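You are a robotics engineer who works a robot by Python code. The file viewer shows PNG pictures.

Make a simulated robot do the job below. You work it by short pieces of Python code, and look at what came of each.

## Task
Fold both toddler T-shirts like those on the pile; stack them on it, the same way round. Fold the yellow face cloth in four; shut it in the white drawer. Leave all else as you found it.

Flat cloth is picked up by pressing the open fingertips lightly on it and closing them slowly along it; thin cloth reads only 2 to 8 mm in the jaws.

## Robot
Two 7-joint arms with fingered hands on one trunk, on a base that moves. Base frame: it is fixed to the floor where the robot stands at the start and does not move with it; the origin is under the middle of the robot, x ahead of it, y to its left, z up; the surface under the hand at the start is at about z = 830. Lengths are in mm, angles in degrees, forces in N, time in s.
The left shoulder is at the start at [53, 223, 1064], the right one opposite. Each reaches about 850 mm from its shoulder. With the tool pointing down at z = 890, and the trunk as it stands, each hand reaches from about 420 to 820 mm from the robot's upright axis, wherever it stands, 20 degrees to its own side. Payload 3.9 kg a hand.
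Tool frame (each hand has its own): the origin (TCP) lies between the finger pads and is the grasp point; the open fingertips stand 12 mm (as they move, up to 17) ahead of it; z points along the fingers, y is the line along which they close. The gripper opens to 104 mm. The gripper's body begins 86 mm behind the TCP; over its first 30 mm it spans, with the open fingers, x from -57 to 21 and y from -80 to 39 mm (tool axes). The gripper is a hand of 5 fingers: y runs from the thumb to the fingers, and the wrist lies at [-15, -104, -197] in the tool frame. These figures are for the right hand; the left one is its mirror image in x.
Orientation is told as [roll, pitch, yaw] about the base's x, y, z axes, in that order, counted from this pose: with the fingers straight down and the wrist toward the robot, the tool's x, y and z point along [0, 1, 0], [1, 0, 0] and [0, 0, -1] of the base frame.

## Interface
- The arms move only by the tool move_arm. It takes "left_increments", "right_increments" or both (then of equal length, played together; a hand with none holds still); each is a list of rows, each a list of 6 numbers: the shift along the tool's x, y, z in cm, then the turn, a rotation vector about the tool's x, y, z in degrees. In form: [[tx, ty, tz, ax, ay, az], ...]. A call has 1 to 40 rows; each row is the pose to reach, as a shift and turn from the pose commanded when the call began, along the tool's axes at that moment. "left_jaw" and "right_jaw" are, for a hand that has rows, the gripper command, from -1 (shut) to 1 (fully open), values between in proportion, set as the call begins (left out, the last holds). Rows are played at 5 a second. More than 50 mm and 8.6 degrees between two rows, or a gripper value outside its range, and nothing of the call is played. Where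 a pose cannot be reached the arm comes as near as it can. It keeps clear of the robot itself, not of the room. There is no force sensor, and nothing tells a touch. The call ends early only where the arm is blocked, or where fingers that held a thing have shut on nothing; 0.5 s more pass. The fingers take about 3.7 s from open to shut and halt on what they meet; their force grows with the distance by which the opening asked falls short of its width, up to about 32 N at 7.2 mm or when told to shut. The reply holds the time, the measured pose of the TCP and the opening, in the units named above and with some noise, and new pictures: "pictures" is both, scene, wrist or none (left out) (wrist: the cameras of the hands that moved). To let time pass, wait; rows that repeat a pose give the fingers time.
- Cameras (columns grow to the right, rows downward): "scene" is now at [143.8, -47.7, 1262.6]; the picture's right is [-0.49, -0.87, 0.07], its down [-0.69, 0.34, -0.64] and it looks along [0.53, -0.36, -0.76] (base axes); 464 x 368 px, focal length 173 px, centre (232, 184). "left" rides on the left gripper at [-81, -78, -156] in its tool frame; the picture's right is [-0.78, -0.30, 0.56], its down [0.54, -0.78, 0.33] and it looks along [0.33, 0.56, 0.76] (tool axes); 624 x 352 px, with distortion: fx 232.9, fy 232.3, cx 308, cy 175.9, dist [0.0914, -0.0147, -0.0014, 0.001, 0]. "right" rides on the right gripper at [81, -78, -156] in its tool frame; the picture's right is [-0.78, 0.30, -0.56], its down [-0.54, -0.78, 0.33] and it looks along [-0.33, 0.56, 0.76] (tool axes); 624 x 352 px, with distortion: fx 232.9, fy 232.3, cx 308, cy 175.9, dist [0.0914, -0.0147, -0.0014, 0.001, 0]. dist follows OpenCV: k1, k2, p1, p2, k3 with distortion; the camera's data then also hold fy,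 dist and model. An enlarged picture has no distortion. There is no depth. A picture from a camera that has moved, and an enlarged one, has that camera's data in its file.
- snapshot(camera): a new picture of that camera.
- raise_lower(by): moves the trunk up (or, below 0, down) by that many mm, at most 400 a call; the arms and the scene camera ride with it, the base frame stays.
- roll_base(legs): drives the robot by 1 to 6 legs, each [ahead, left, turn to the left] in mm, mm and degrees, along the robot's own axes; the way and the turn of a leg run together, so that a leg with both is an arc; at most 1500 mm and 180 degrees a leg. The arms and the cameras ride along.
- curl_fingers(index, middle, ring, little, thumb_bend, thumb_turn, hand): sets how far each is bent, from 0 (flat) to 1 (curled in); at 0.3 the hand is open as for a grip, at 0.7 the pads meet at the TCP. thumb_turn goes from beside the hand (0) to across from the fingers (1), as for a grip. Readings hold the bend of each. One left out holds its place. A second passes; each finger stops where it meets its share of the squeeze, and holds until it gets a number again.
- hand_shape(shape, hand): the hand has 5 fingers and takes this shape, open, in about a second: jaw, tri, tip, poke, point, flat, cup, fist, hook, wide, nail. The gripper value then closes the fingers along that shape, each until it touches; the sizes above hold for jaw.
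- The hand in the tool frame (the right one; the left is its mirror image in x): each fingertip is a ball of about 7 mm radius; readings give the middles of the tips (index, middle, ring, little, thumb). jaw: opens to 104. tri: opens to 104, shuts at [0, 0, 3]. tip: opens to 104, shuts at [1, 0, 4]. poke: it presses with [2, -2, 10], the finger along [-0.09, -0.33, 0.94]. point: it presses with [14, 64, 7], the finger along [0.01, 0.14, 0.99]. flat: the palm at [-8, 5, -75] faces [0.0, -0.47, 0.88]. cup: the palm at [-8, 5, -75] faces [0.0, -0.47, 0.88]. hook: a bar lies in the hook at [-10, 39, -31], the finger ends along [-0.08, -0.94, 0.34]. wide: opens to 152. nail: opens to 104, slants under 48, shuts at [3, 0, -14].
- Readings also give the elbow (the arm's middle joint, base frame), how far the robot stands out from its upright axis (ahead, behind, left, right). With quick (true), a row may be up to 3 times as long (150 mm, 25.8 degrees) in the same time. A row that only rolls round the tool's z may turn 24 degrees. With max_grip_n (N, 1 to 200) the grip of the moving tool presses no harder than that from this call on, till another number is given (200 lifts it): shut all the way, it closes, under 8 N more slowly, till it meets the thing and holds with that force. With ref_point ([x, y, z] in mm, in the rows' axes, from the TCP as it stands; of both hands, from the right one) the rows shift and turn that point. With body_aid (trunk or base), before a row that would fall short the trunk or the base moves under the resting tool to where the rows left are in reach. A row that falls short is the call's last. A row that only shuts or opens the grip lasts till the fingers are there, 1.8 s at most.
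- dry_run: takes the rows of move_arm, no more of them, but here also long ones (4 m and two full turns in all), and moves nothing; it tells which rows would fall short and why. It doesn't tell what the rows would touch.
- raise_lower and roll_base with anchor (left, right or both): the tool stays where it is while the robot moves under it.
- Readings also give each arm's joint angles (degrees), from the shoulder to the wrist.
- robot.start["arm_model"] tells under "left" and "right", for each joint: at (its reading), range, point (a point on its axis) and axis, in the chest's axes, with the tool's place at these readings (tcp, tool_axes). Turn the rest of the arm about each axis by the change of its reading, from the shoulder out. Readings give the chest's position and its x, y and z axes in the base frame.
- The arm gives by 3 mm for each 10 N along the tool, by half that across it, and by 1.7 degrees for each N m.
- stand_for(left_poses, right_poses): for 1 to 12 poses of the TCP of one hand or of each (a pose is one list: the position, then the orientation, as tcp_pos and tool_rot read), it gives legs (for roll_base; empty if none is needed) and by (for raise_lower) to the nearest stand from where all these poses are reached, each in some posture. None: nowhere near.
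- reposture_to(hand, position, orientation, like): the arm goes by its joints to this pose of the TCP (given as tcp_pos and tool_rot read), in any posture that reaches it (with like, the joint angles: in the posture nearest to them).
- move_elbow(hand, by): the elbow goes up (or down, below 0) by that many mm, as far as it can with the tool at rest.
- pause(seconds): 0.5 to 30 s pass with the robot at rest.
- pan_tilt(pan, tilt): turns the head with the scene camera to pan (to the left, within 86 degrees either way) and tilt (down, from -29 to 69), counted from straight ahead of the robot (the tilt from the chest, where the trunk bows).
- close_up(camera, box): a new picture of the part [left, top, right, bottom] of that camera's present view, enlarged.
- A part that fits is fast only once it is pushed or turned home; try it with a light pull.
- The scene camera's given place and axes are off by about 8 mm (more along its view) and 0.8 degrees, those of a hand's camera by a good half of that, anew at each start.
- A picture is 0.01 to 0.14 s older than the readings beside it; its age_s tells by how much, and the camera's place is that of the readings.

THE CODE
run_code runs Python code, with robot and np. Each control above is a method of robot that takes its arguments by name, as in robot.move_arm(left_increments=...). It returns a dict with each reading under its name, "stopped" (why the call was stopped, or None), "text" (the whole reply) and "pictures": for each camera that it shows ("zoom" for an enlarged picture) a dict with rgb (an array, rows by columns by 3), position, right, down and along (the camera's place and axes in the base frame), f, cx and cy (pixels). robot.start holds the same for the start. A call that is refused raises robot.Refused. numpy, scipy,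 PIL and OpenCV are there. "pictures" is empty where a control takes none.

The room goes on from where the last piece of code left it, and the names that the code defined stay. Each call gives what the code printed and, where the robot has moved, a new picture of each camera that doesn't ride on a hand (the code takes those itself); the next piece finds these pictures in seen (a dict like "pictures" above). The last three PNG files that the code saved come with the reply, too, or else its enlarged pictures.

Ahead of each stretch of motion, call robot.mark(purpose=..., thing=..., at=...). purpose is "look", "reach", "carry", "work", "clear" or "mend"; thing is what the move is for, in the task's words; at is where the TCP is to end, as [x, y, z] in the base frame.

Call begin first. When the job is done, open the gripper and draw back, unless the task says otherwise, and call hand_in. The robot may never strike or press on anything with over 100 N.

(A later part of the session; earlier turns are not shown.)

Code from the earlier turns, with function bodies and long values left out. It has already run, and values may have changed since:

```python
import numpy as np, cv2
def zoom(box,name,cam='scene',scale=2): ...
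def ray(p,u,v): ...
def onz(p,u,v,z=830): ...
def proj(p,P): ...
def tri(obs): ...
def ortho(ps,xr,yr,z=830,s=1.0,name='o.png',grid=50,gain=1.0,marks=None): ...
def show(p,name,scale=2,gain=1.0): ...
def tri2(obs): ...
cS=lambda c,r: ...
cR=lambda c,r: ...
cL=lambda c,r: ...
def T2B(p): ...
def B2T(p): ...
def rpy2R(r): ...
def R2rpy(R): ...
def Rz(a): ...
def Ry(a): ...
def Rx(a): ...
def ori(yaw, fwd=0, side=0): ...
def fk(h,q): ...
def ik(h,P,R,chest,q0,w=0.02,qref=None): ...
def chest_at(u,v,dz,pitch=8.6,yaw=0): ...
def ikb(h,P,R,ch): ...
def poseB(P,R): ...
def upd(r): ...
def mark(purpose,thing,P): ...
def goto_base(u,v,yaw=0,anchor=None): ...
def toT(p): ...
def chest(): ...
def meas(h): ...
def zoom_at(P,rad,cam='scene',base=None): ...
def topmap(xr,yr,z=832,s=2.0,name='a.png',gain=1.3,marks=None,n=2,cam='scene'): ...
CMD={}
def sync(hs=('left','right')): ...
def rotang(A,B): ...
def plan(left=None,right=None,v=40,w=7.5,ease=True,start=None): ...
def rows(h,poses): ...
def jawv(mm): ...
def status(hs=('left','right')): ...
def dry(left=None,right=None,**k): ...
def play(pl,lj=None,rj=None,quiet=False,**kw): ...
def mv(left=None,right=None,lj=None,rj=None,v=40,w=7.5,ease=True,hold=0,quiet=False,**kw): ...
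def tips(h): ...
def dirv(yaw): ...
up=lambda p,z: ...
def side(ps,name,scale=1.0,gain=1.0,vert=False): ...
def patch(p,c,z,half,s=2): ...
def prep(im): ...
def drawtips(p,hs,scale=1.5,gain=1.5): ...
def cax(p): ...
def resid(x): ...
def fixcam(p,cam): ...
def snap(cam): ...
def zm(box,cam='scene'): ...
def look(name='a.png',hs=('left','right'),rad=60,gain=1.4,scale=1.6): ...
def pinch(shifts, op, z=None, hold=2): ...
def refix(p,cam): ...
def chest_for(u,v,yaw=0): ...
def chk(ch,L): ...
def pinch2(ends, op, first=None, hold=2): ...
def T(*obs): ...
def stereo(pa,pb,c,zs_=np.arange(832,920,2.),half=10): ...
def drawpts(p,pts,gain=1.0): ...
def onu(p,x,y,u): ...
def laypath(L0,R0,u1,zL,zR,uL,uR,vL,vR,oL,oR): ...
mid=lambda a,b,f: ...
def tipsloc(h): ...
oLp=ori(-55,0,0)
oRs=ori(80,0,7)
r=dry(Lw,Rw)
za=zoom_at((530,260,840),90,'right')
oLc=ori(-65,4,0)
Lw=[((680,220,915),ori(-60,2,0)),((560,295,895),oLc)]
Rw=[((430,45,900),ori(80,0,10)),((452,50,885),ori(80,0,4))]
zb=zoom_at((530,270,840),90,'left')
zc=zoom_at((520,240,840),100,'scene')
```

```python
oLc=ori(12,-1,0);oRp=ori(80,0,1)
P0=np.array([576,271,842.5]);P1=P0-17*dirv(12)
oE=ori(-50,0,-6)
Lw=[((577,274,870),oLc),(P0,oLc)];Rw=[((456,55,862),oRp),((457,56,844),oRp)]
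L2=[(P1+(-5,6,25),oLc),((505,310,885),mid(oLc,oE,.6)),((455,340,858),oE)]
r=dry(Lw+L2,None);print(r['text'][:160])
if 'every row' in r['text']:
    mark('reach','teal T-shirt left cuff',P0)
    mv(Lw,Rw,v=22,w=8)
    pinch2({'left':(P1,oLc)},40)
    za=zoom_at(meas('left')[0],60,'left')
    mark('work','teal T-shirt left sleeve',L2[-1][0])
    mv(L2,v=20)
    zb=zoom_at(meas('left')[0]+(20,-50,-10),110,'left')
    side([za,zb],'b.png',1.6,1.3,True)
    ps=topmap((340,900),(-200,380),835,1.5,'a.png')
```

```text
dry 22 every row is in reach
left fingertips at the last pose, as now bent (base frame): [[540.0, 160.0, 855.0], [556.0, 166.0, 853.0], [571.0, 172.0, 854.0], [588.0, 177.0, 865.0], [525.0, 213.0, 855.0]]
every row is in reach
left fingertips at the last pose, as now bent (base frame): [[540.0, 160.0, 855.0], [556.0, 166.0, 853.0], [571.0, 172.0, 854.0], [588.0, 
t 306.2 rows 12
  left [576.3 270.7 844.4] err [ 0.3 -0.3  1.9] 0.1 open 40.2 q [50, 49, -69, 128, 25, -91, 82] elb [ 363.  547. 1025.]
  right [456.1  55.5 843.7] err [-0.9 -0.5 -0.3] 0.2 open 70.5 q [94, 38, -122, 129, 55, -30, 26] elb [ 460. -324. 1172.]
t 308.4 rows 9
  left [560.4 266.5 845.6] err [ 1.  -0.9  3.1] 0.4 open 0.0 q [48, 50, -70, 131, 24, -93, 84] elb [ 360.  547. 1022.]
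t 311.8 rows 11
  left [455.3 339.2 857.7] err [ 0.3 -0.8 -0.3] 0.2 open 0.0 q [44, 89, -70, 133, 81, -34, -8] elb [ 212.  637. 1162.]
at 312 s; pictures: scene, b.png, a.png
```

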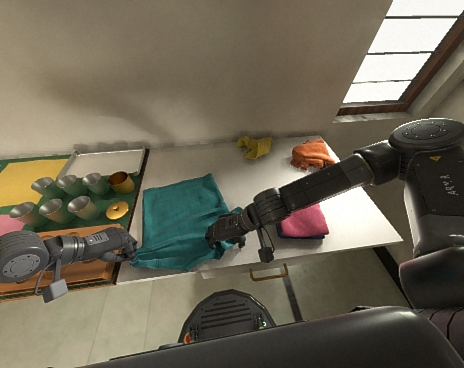

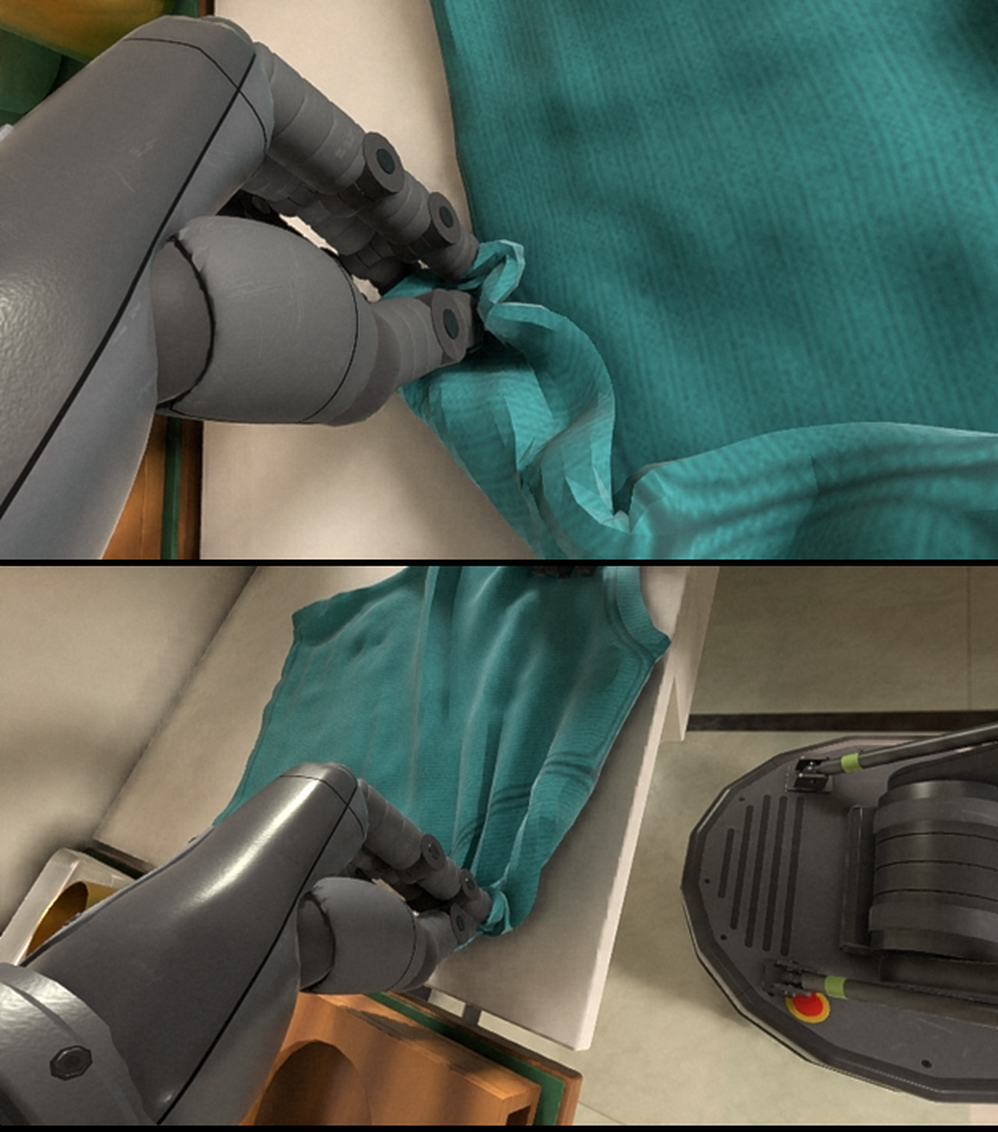

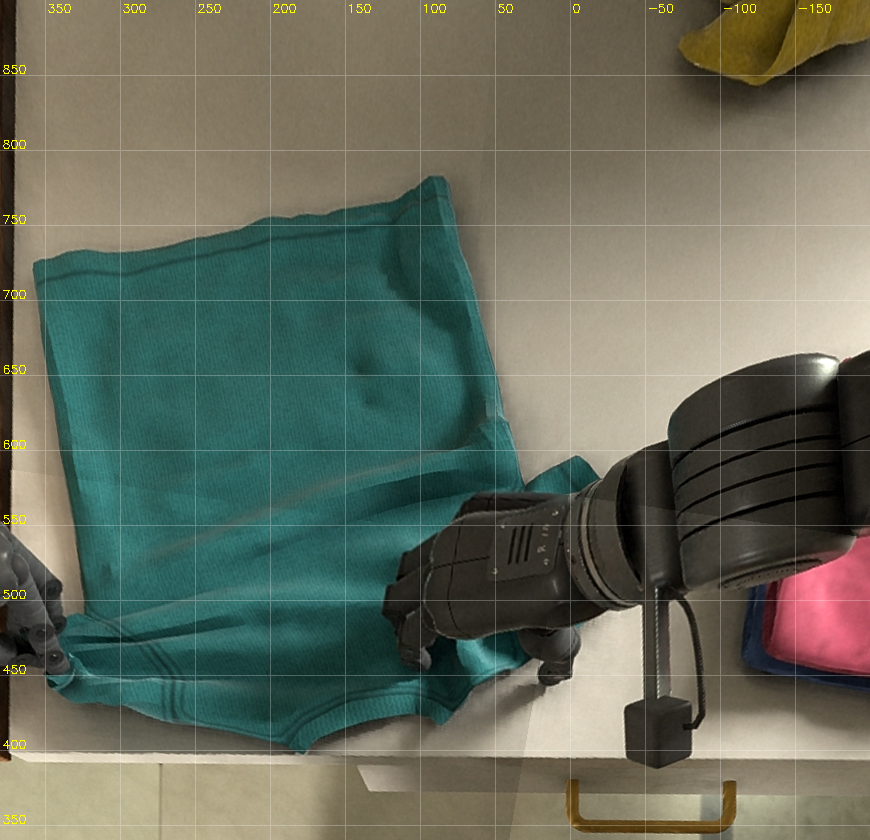

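```python
mark('mend','teal T-shirt hem',(715,335,880))
play({'left':[CMD['left']]*4},lj=40,quiet=True)
oLh=ori(-5,-2,0);oRh=ori(76,4,0)
Lw=[((458,338,900),oE),((590,335,925),ori(-25,0,0)),((705,332,885),oLh)]
Rw=[((460,54,890),oRp),((610,70,925),ori(78,2,0)),((750,95,888),oRh)]
mv(Lw,Rw,rj=42,v=35)
za=zoom_at((725,335,838),70,'left');zb=zoom_at((765,95,838),70,'right')
side([za,zb],'b.png',1.6,1.3,True)
ps=topmap((340,900),(-200,380),835,1.5,'a.png')
```

```text
t 316.4 rows 11
  left [705.3 331.5 884.4] err [ 0.3 -0.5 -0.6] 0.2 open 40.8 q [62, 52, -64, 102, 48, -68, 44] elb [ 382.  557. 1070.]
  right [749.7  95.2 887.2] err [-0.3  0.2 -0.8] 0.2 open 41.1 q [88, 17, -101, 61, 122, -45, -47] elb [ 508. -214. 1145.]
at 316 s; pictures: scene, b.png, a.png
```

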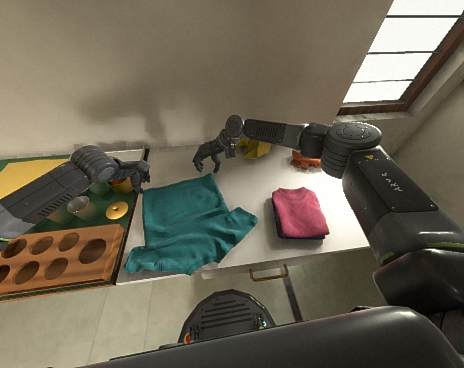

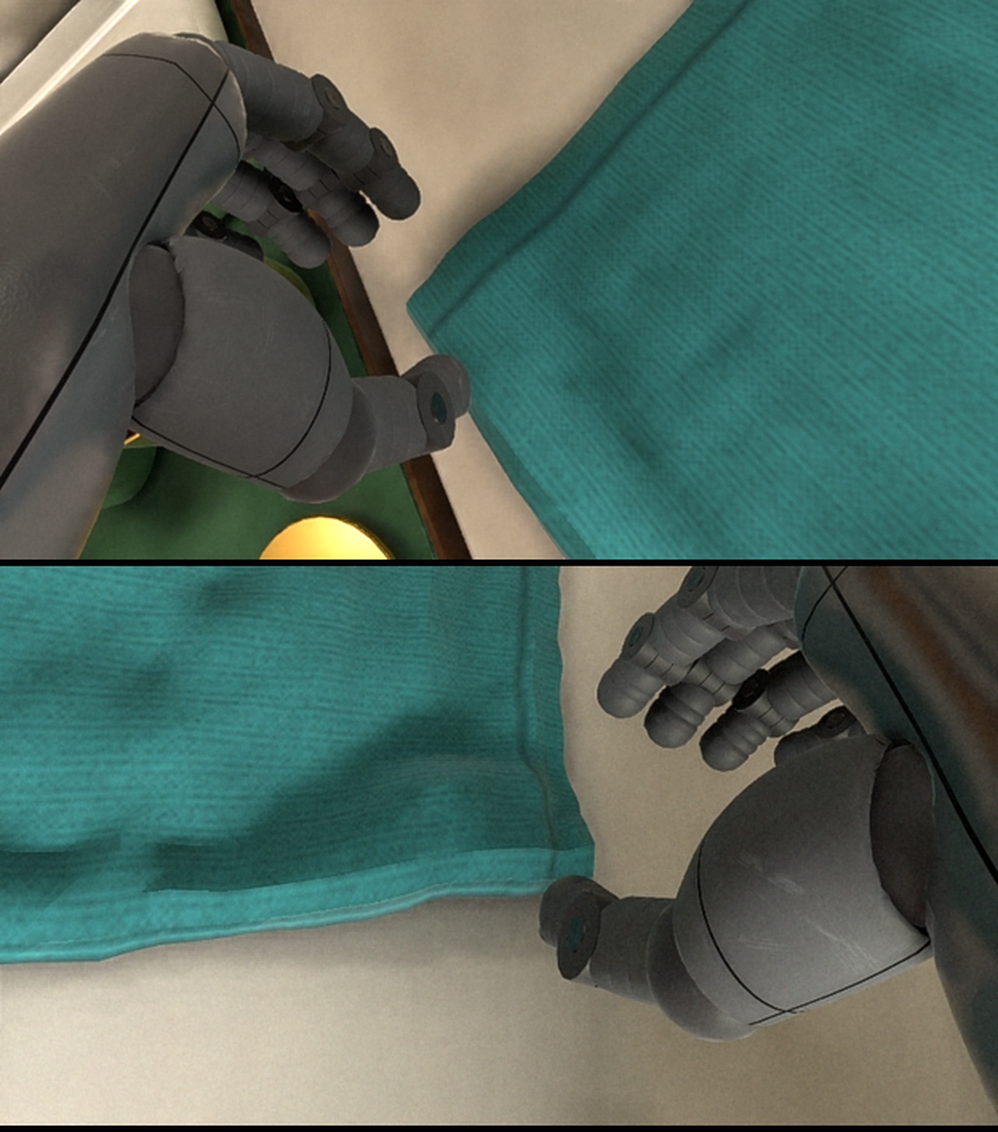

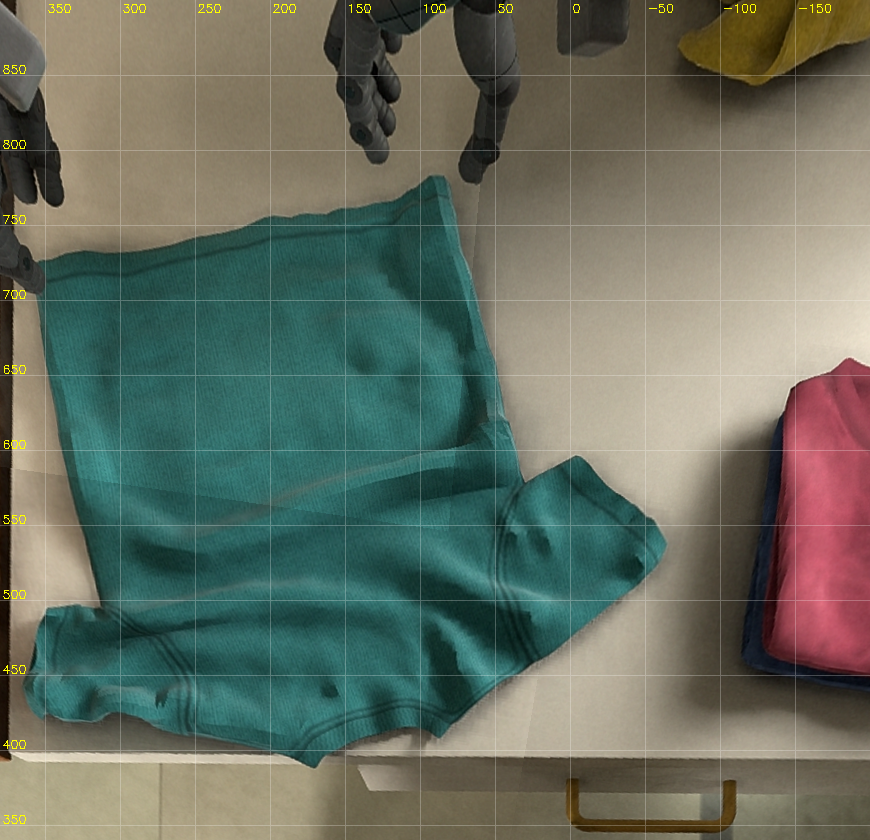

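```python
oLh=ori(0,-2,0);oRh=ori(80,4,0)
PL=np.array([713,332,842.5]);PR=np.array([745,95,842.5])
L2=[((715,262,850),ori(-8,0,0)),((752,238,850),ori(-13,0,0)),((785,237,848),ori(-14,0,0))]
R2=[((742,32,850),ori(73,4,0)),((757,5,850),ori(68,4,0)),((785,3,848),ori(66,4,0))]
r=dry([(PL,oLh)]+L2,[(PR,oRh)]+R2);print(r['text'][:60])
if 'every row' in r['text']:
    mark('reach','teal T-shirt hem corners',PR)
    mv([(PL+(0,0,15),oLh),(PL,oLh)],[(PR+(0,0,15),oRh),(PR,oRh)],v=18)
    pinch2({'left':(PL-17*dirv(0),oLh),'right':(PR+17*dirv(80),oRh)},41)
    mark('mend','teal T-shirt',R2[-1][0])
    mv(L2,R2,v=20)
    look('b.png',rad=70)
    ps=topmap((340,900),(-200,380),835,1.5,'a.png')
```

```text
dry 6 every row is in reach
left fingertips at the last pose, as now bent (base frame): [[840.0, -30.0, 844.0], [848.0, -15.0, 844.0], [857.0, -2.0, 848.0], [867.0, 11.0, 860.0], [796.0, 4.0, 845.0]]
right fingertips at the last pose, as now bent (base frame): [[764.0, -208.0, 845.0], [777.0, -219.0, 845.0], [790.0, -230.0, 849.0], [802.0, -239.0, 861.0], [731.0, -255.0, 842.0]]
every row is in reach
left fingertips at the last pose, as n
t 317.5 rows 4
  left [713.5 331.5 843.8] err [ 0.5 -0.5  1.3] 0.2 open 40.8 q [58, 49, -65, 98, 42, -66, 50] elb [ 385.  544. 1050.]
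  right [745.   95.5 844.6] err [-0.   0.5  2.1] 0.3 open 41.4 q [82, 15, -98, 56, 122, -46, -56] elb [ 506. -202. 1113.]
t 320.0 rows 9
  left [697.2 331.1 844.1] err [ 1.2 -0.9  1.6] 0.1 open 0.0 q [57, 51, -65, 102, 41, -67, 52] elb [ 377.  552. 1050.]
  right [748.6 112.  844.9] err [0.6 0.2 2.4] 0.2 open 0.0 q [82, 12, -99, 52, 124, -46, -56] elb [ 509. -185. 1114.]
t 323.2 rows 9
  left [785.  237.  847.3] err [-0.   0.  -0.7] 0.3 open 0.0 q [64, 32, -68, 79, 46, -59, 34] elb [ 449.  468. 1047.]
  right [784.8   3.1 846.9] err [-0.2  0.1 -1.1] 0.3 open 0.0 q [83, 24, -100, 56, 123, -43, -52] elb [ 493. -251. 1122.]
at 323 s; pictures: scene, b.png, a.png
```

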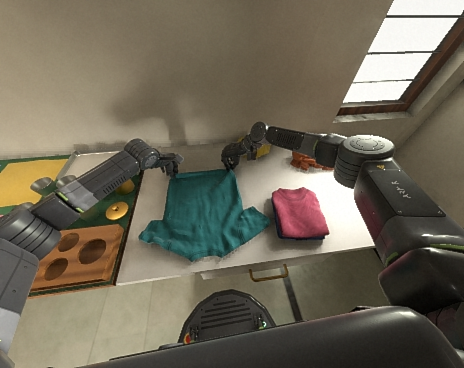

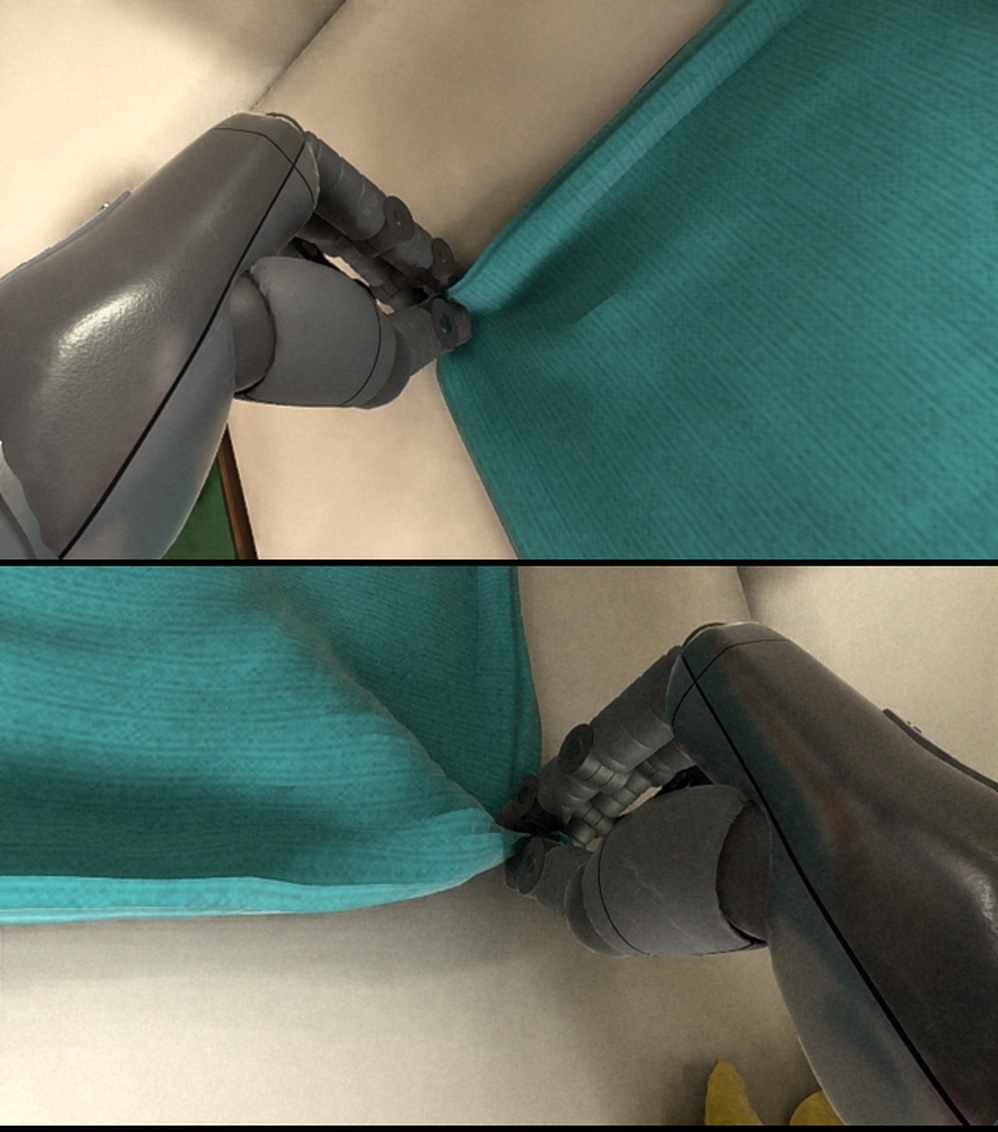

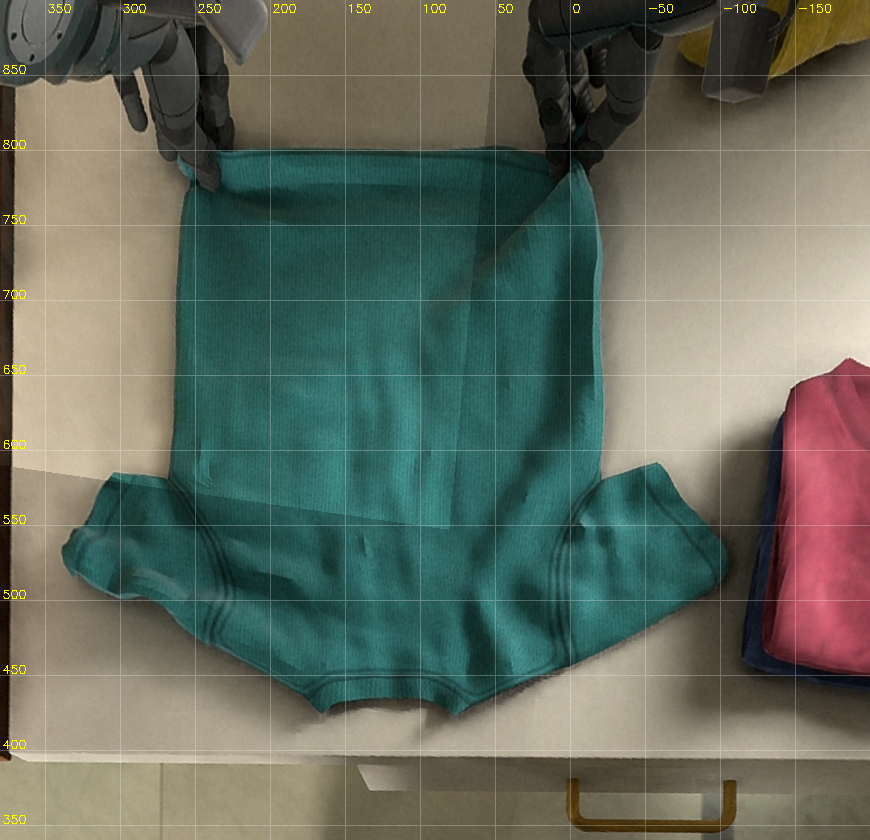

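```python
def arcs(P,R,c,yaw,zend,hf=0.75,R1=None,extra=0,n=6):
    # mirror P over the line through c with direction yaw
    P=np.array(P,float);nrm=dirv(yaw+90);d=float((np.array([c[0],c[1],0])-P*[1,1,0])@nrm);d+=np.sign(d)*extra/2
    out=[]
    for i in range(1,n+1):
        a=np.pi*i/n;f=(1-np.cos(a))/2
        Q=P+nrm*2*d*f;Q[2]=P[2]+(zend-P[2])*f+abs(d)*hf*np.sin(a)
        out.append((Q,R if R1 is None else mid(R,R1,i/n)))
    return out
oN=ori(-72,-2,0);PN=np.array([532,-75.5,842.5])
mark('reach','teal T-shirt right sleeve',PN)
Lw=[((783,237,890),ori(-16,0,0)),((650,80,925),ori(-45,0,0)),(PN+(0,0,35),oN),(PN+(0,0,12),oN),(PN,oN)]
r=dry(Lw,None);print(r['text'][:60])
if 'every row' in r['text']:
    play({'left':[CMD['left']]*3},lj=40,quiet=True)
    mv(Lw,v=32)
    pinch2({'left':(PN-17*dirv(-72),oN)},40)
    za=zoom_at(meas('left')[0],60,'left')
    Lw=arcs(*CMD['left'],(600,40),0,860,R1=ori(-80,-5,0));Rw=arcs(*CMD['right'],(600,40),0,858,hf=0.8,R1=ori(70,8,0))
    r=dry(Lw,Rw);print(r['text'][:60])
    if 'every row' in r['text']:
        mark('work','teal T-shirt right side fold',Lw[-1][0])
        mv(Lw,Rw,v=22)
    look('b.png',rad=110)
    ps=topmap((340,900),(-200,380),838,1.5,'a.png')
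```

```text
dry 14 every row is in reach
left fingertips at the last pose, as now bent (base frame): [[477.0, -237.0, 837.0], [494.0, -232.0, 838.0], [511.0, -232.0, 841.0], [527.0, -234.0, 854.0], [483.0, -224.0, 839.0]]
every row is in reach
left fingertips at the last pose, as n
t 328.6 rows 17
  left [532.1 -77.1 843.4] err [ 0.1 -1.6  0.9] 0.3 open 39.6 q [64, 6, -83, 96, 52, -62, 18] elb [ 482.  322. 1021.]
t 330.9 rows 9
  left [526.9 -61.2 843.5] err [ 0.1 -1.9  1. ] 0.2 open 0.0 q [64, 8, -83, 100, 52, -63, 18] elb [ 480.  338. 1020.]
dry 8 every row is in reach
left fingertips at the last pose, as now bent (base frame): [[536.0, -30.0, 854.0], [556.0, -31.0, 855.0], [571.0, -29.0, 860.0], [585.0, -34.0, 871.0], [547.0, -19.0, 857.0]]
right fingertips at the last pose, as now bent (base frame): [[767.0, -157.0, 854.0], [785.0, -167.0, 854.0], [794.0, -179.0, 856.0], [806.0, -189.0, 869.0], [769.0, -169.0, 853.0]]
every row is in reach
left fingertips at the last pose, as n
t 335.3 rows 14
  left [527.3 138.6 860.4] err [ 0.6 -0.7  0.4] 0.0 open 0.0 q [63, 41, -76, 118, 72, -63, -8] elb [ 420.  510. 1051.]
  right [785.   76.6 856.8] err [-0.  -0.4 -1.2] 0.2 open 0.0 q [82, 16, -97, 52, 124, -42, -53] elb [ 504. -209. 1113.]
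at 335 s; pictures: scene, b.png, a.png
```

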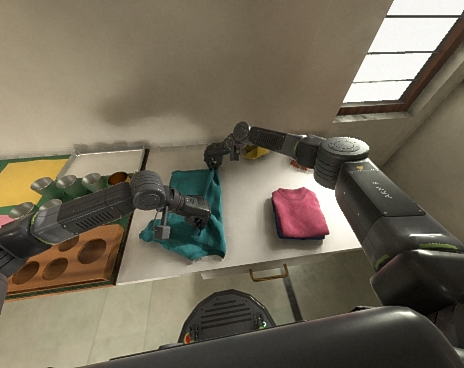

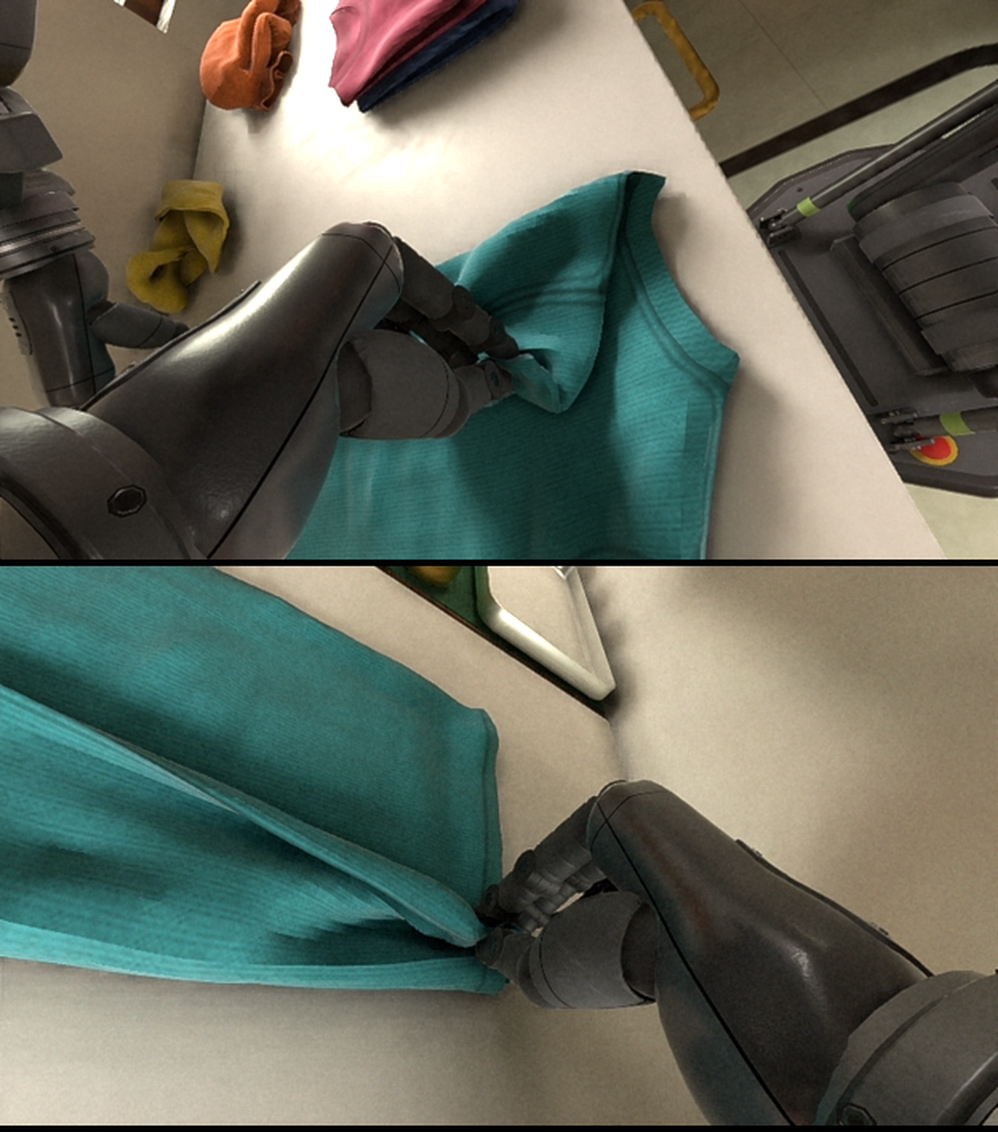

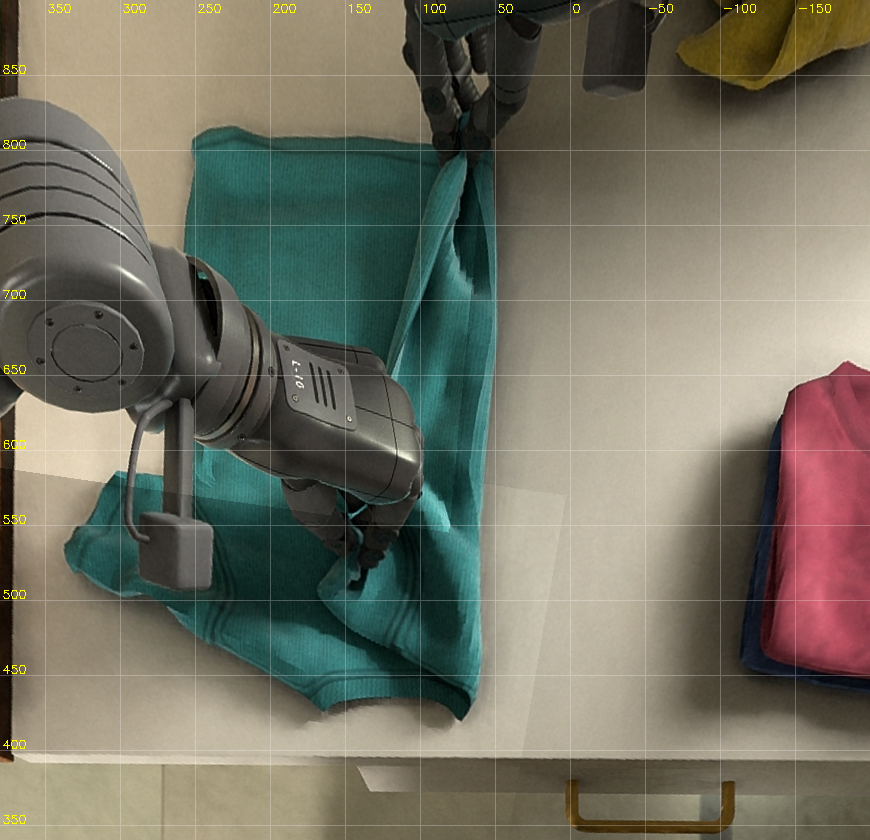

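```python
oL,oR=CMD['left'][1],CMD['right'][1]
mark('work','teal T-shirt right side fold',(527,110,857))
mv([((527,108,857),oL)],[((785,62,854),oR)],v=10)
p1=topmap((400,850),(-20,280),840,1.5,'b.png')
play({'left':[CMD['left']]*3,'right':[CMD['right']]*3},lj=30,rj=30,quiet=True)
oF=ori(-68,4,0);oN=ori(78,-2,0)
Lw=[((527,135,859),oL),((527,160,861),oL),((545,185,905),oL),((690,245,925),oF),((778,250,885),oF)]
Rw=[((785,85,857),oR),((785,108,858),oR),((775,112,905),oR),((640,160,935),ori(74,0,0)),((545,300,890),oN)]
r=dry(Lw,Rw);print(r['text'][:60])
pl=plan(Lw,Rw,v=25)
print([(a[0].round(),b[0].round()) for a,b in zip(pl['left'],pl['right'])])
mark('clear','teal T-shirt',Lw[2][0])
mv(Lw[:3],Rw[:3],v=18)
ps=topmap((340,900),(-200,380),838,1.5,'a.png')
```

```text
t 336.9 rows 5
  left [527.2 107.5 857.2] err [ 0.2 -0.5  0.2] 0.0 open 0.0 q [63, 36, -77, 116, 69, -64, -4] elb [ 436.  485. 1042.]
  right [785.2  62.  853.4] err [ 0.2 -0.  -0.6] 0.2 open 0.0 q [81, 18, -96, 52, 124, -43, -55] elb [ 502. -218. 1110.]
dry 12 every row is in reach
left fingertips at the last pose, as now bent (base frame): [[812.0, -16.0, 883.0], [829.0, -13.0, 882.0], [845.0, -10.0, 886.0], [861.0, -10.0, 898.0], [816.0, 15.0, 883.0]]
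right fingertips at the last pose, as now bent (base frame): [[613.0, 140.0, 886.0], [629.0, 134.0, 886.0], [643.0, 124.0, 889.0], [657.0, 119.0, 901.0], [603.0, 112.0, 889.0]]
every row is in reach
left fingertips at the last pose, as n
[(array([527., 120., 858.]), array([785.,  72., 856.])), (array([527., 145., 860.]), array([785.,  95., 857.])), (array([528., 165., 865.]), array([785., 109., 861.])), (array([536., 177., 889.]), array([780., 111., 887.])), (array([547., 187., 906.]), array([774., 112., 906.])), (array([563., 198., 911.]), array([761., 116., 914.])), (array([586., 210., 916.]), array([741., 122., 921.])), (array([611., 221., 920.]), array([717., 129., 926.])), (array([638., 232., 922.]), array([692., 137., 931.])), (array([663., 240., 924.]), array([667., 146., 934.])), (array([684., 244., 925.]), array([646., 157., 935.])), (array([701., 246., 925.]), array([629., 168., 935.])), (array([716., 247., 923.]), array([614., 182., 932.])), (array([730., 248., 919.]), array([599., 199., 928.])), (array([743., 249., 914.]), array([585., 218., 923.])), (array([755., 249., 907.]), array([572., 239., 915.])), (array([765., 250., 899.]), array([560., 263., 906.])), (array([774., 250., 890.]), array([550., 287., 896.])), (array([778., 250., 885.]), array([545., 300., 890.]))]
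t 341.1 rows 7
  left [545.1 184.3 905.1] err [ 0.1 -0.7  0.1] 0.1 open 29.4 q [68, 48, -72, 118, 83, -66, -15] elb [ 406.  541. 1082.]
  right [775.3 111.9 903.9] err [ 0.3 -0.1 -1.1] 0.2 open 29.4 q [88, 15, -99, 57, 122, -41, -44] elb [ 510. -202. 1145.]
at 341 s; pictures: scene, b.png, a.png
```

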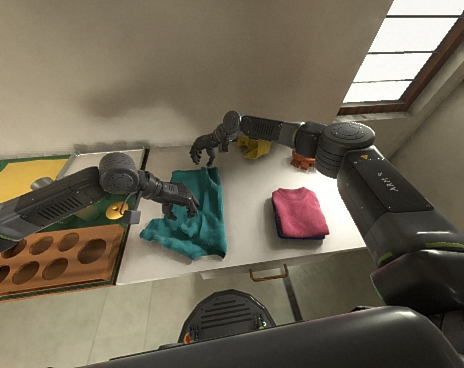

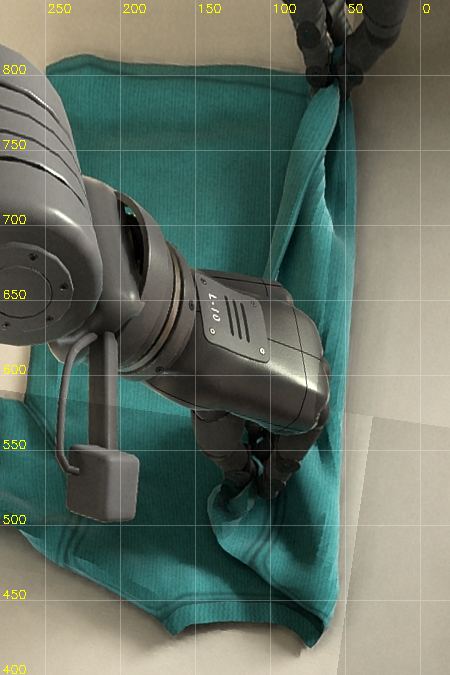

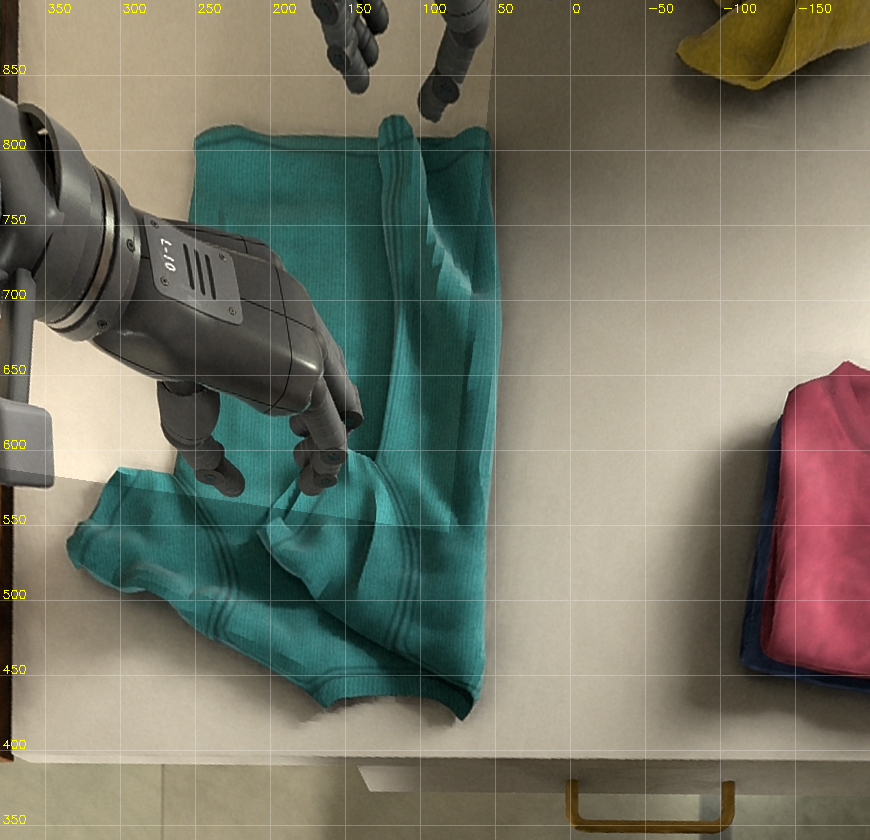

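```python
oF=ori(-72,4,0);oN=ori(72,-2,0)
PF=np.array([786,239,842.5]);PN=np.array([542,313,842.5])
Lw=[((630,285,930),ori(-76,0,0)),((745,270,915),oF),(PF+(0,0,35),oF),(PF+(0,0,14),oF),(PF,oF)]
Rw=[((680,85,930),ori(72,4,0)),((565,170,930),oN),(PN+(0,-5,40),oN),(PN+(0,0,14),oN),(PN,oN)]
r=dry(Lw,Rw);print(r['text'][:60])
if 'every row' in r['text']:
    mark('reach','teal T-shirt left side',PN)
    mv(Lw[:3],Rw[:3],lj=33,rj=40,v=35)
    za=zoom_at((785,245,838),50,'left');zb=zoom_at((545,315,838),60,'right')
    ortho([za],(720,840),(190,310),838,4,'b.png',gain=1.4);ortho([zb],(480,620),(240,380),838,4,'c.png',gain=1.4)
    print(tips('left').round(),tips('right').round())
    ps=topmap((340,900),(-200,380),838,1.5,'a.png')
```

```text
dry 13 every row is in reach
left fingertips at the last pose, as now bent (base frame): [[815.0, -31.0, 840.0], [832.0, -31.0, 840.0], [848.0, -32.0, 844.0], [864.0, -32.0, 856.0], [821.0, 14.0, 838.0]]
right fingertips at the last pose, as now bent (base frame): [[618.0, 156.0, 837.0], [633.0, 147.0, 837.0], [647.0, 137.0, 841.0], [660.0, 131.0, 853.0], [598.0, 118.0, 840.0]]
every row is in reach
left fingertips at the last pose, as n
t 344.6 rows 14
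  left [786.2 238.7 876.5] err [ 0.2 -0.3 -1. ] 0.1 open 32.4 q [71, 28, -65, 53, 100, -66, -58] elb [ 473.  445. 1076.]
  right [542.3 308.1 881.5] err [ 0.3  0.1 -1. ] 0.0 open 41.1 q [93, -7, -108, 86, 75, -40, 30] elb [ 514.  -80. 1174.]
[[788. 215. 874.]
 [804. 219. 874.]
 [819. 223. 878.]
 [835. 228. 890.]
 [779. 261. 871.]] [[545. 336. 876.]
 [561. 331. 876.]
 [578. 325. 880.]
 [593. 324. 892.]
 [534. 281. 879.]]
at 345 s; pictures: scene, b.png, c.png, a.png
```

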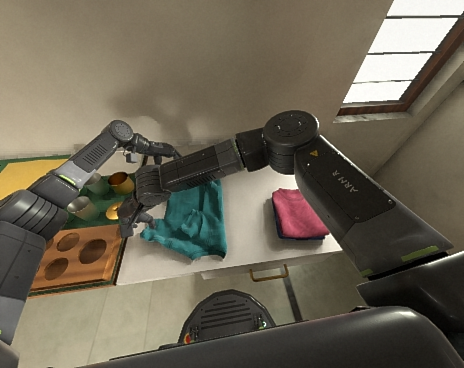

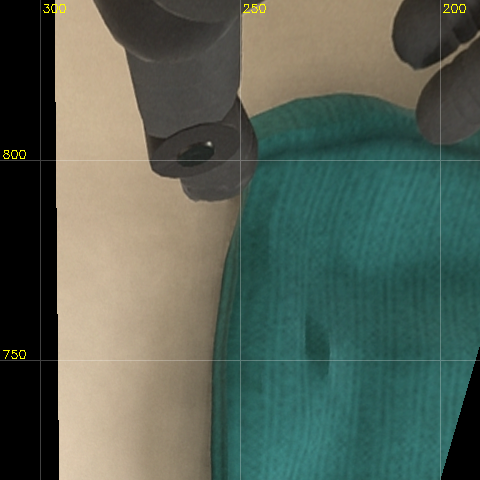

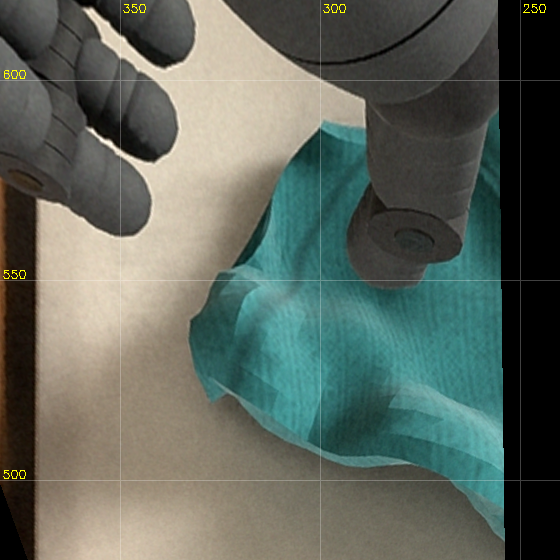

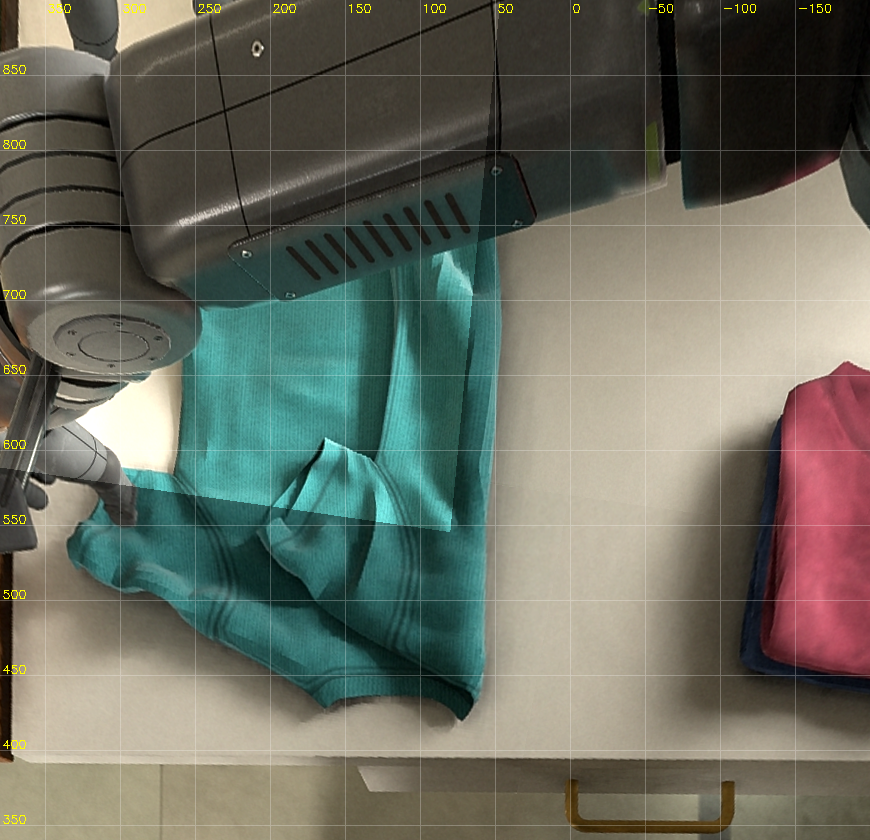

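```python
PF=np.array([786,241,842.5]);PN=np.array([541,313,842.5])
mv([(PF+(0,0,14),oF),(PF,oF)],[(PN+(0,0,14),oN),(PN,oN)],v=18,quiet=True)
pinch2({'left':(PF+12*dirv(-72),oF),'right':(PN-16*dirv(72),oN)},40)
Lw=arcs(*CMD['left'],(600,212),0,857,hf=1.0,R1=ori(-72,10,0));Rw=arcs(*CMD['right'],(600,224),0,866,hf=0.8,R1=ori(80,-5,0))
mark('work','teal T-shirt left side fold',Rw[-1][0])
mv(Lw,Rw,v=20)
look('b.png',rad=110)
ps=topmap((400,860),(0,320),840,2,'a.png')
```

```text
t 348.2 rows 9
  left [790.2 228.8 844.7] err [ 0.5 -0.8  2.2] 0.1 open 0.0 q [69, 24, -65, 48, 100, -64, -62] elb [ 476.  428. 1062.]
  right [536.5 298.5 844.1] err [0.4 0.8 1.6] 0.2 open 0.0 q [73, -2, -92, 87, 58, -55, 22] elb [ 498. -102. 1062.]
t 351.2 rows 12
  left [789.9 194.  856.8] err [ 0.2 -0.4 -0.2] 0.1 open 0.0 q [67, 24, -62, 51, 101, -60, -61] elb [ 473.  426. 1053.]
  right [536.7 149.9 865.5] err [ 0.6 -0.3 -0.5] 0.1 open 0.0 q [75, 22, -89, 107, 70, -58, 6] elb [ 487. -239. 1080.]
at 351 s; pictures: scene, b.png, a.png
```

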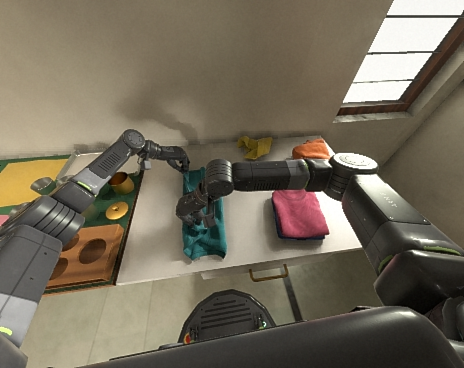

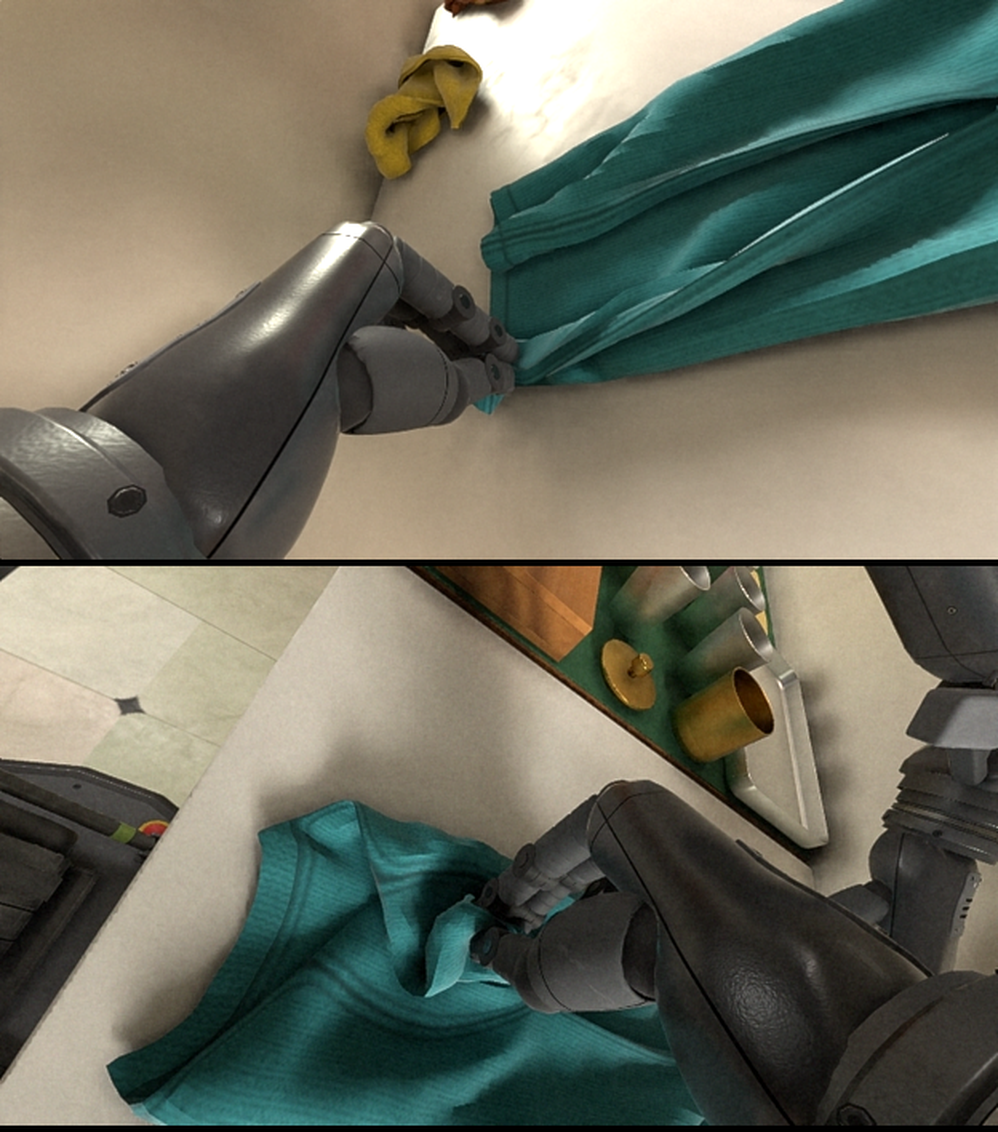

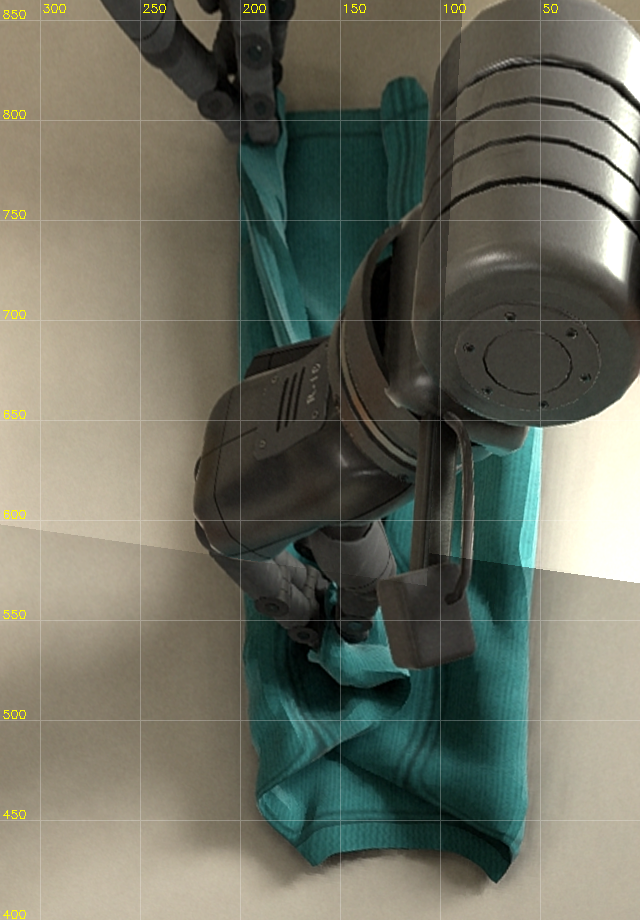

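```python
oL,oR=CMD['left'][1],CMD['right'][1]
mv([((790,210,853),oL)],[((536,186,860),oR)],v=9,quiet=True)
play({'left':[CMD['left']]*3,'right':[CMD['right']]*3},lj=30,rj=30,quiet=True)
Lw=[((790,190,856),oL),((790,168,857),oL),((775,180,910),ori(-66,5,0))]
Rw=[((536,160,865),oR),((536,132,867),oR),((520,90,915),ori(70,0,0))]
mark('clear','teal T-shirt',Rw[2][0])
mv(Lw,Rw,v=18)
look('b.png',rad=150)
ps=topmap((400,860),(0,320),840,2,'a.png')
```

```text
t 356.3 rows 8
  left [775.4 179.6 909.2] err [ 0.4 -0.4 -0.8] 0.2 open 31.2 q [73, 28, -68, 65, 94, -60, -39] elb [ 476.  447. 1083.]
  right [519.9  89.2 914.6] err [-0.1 -0.8 -0.4] 0.3 open 30.0 q [75, 36, -84, 123, 66, -58, 18] elb [ 454. -314. 1096.]
at 356 s; pictures: scene, b.png, a.png
```

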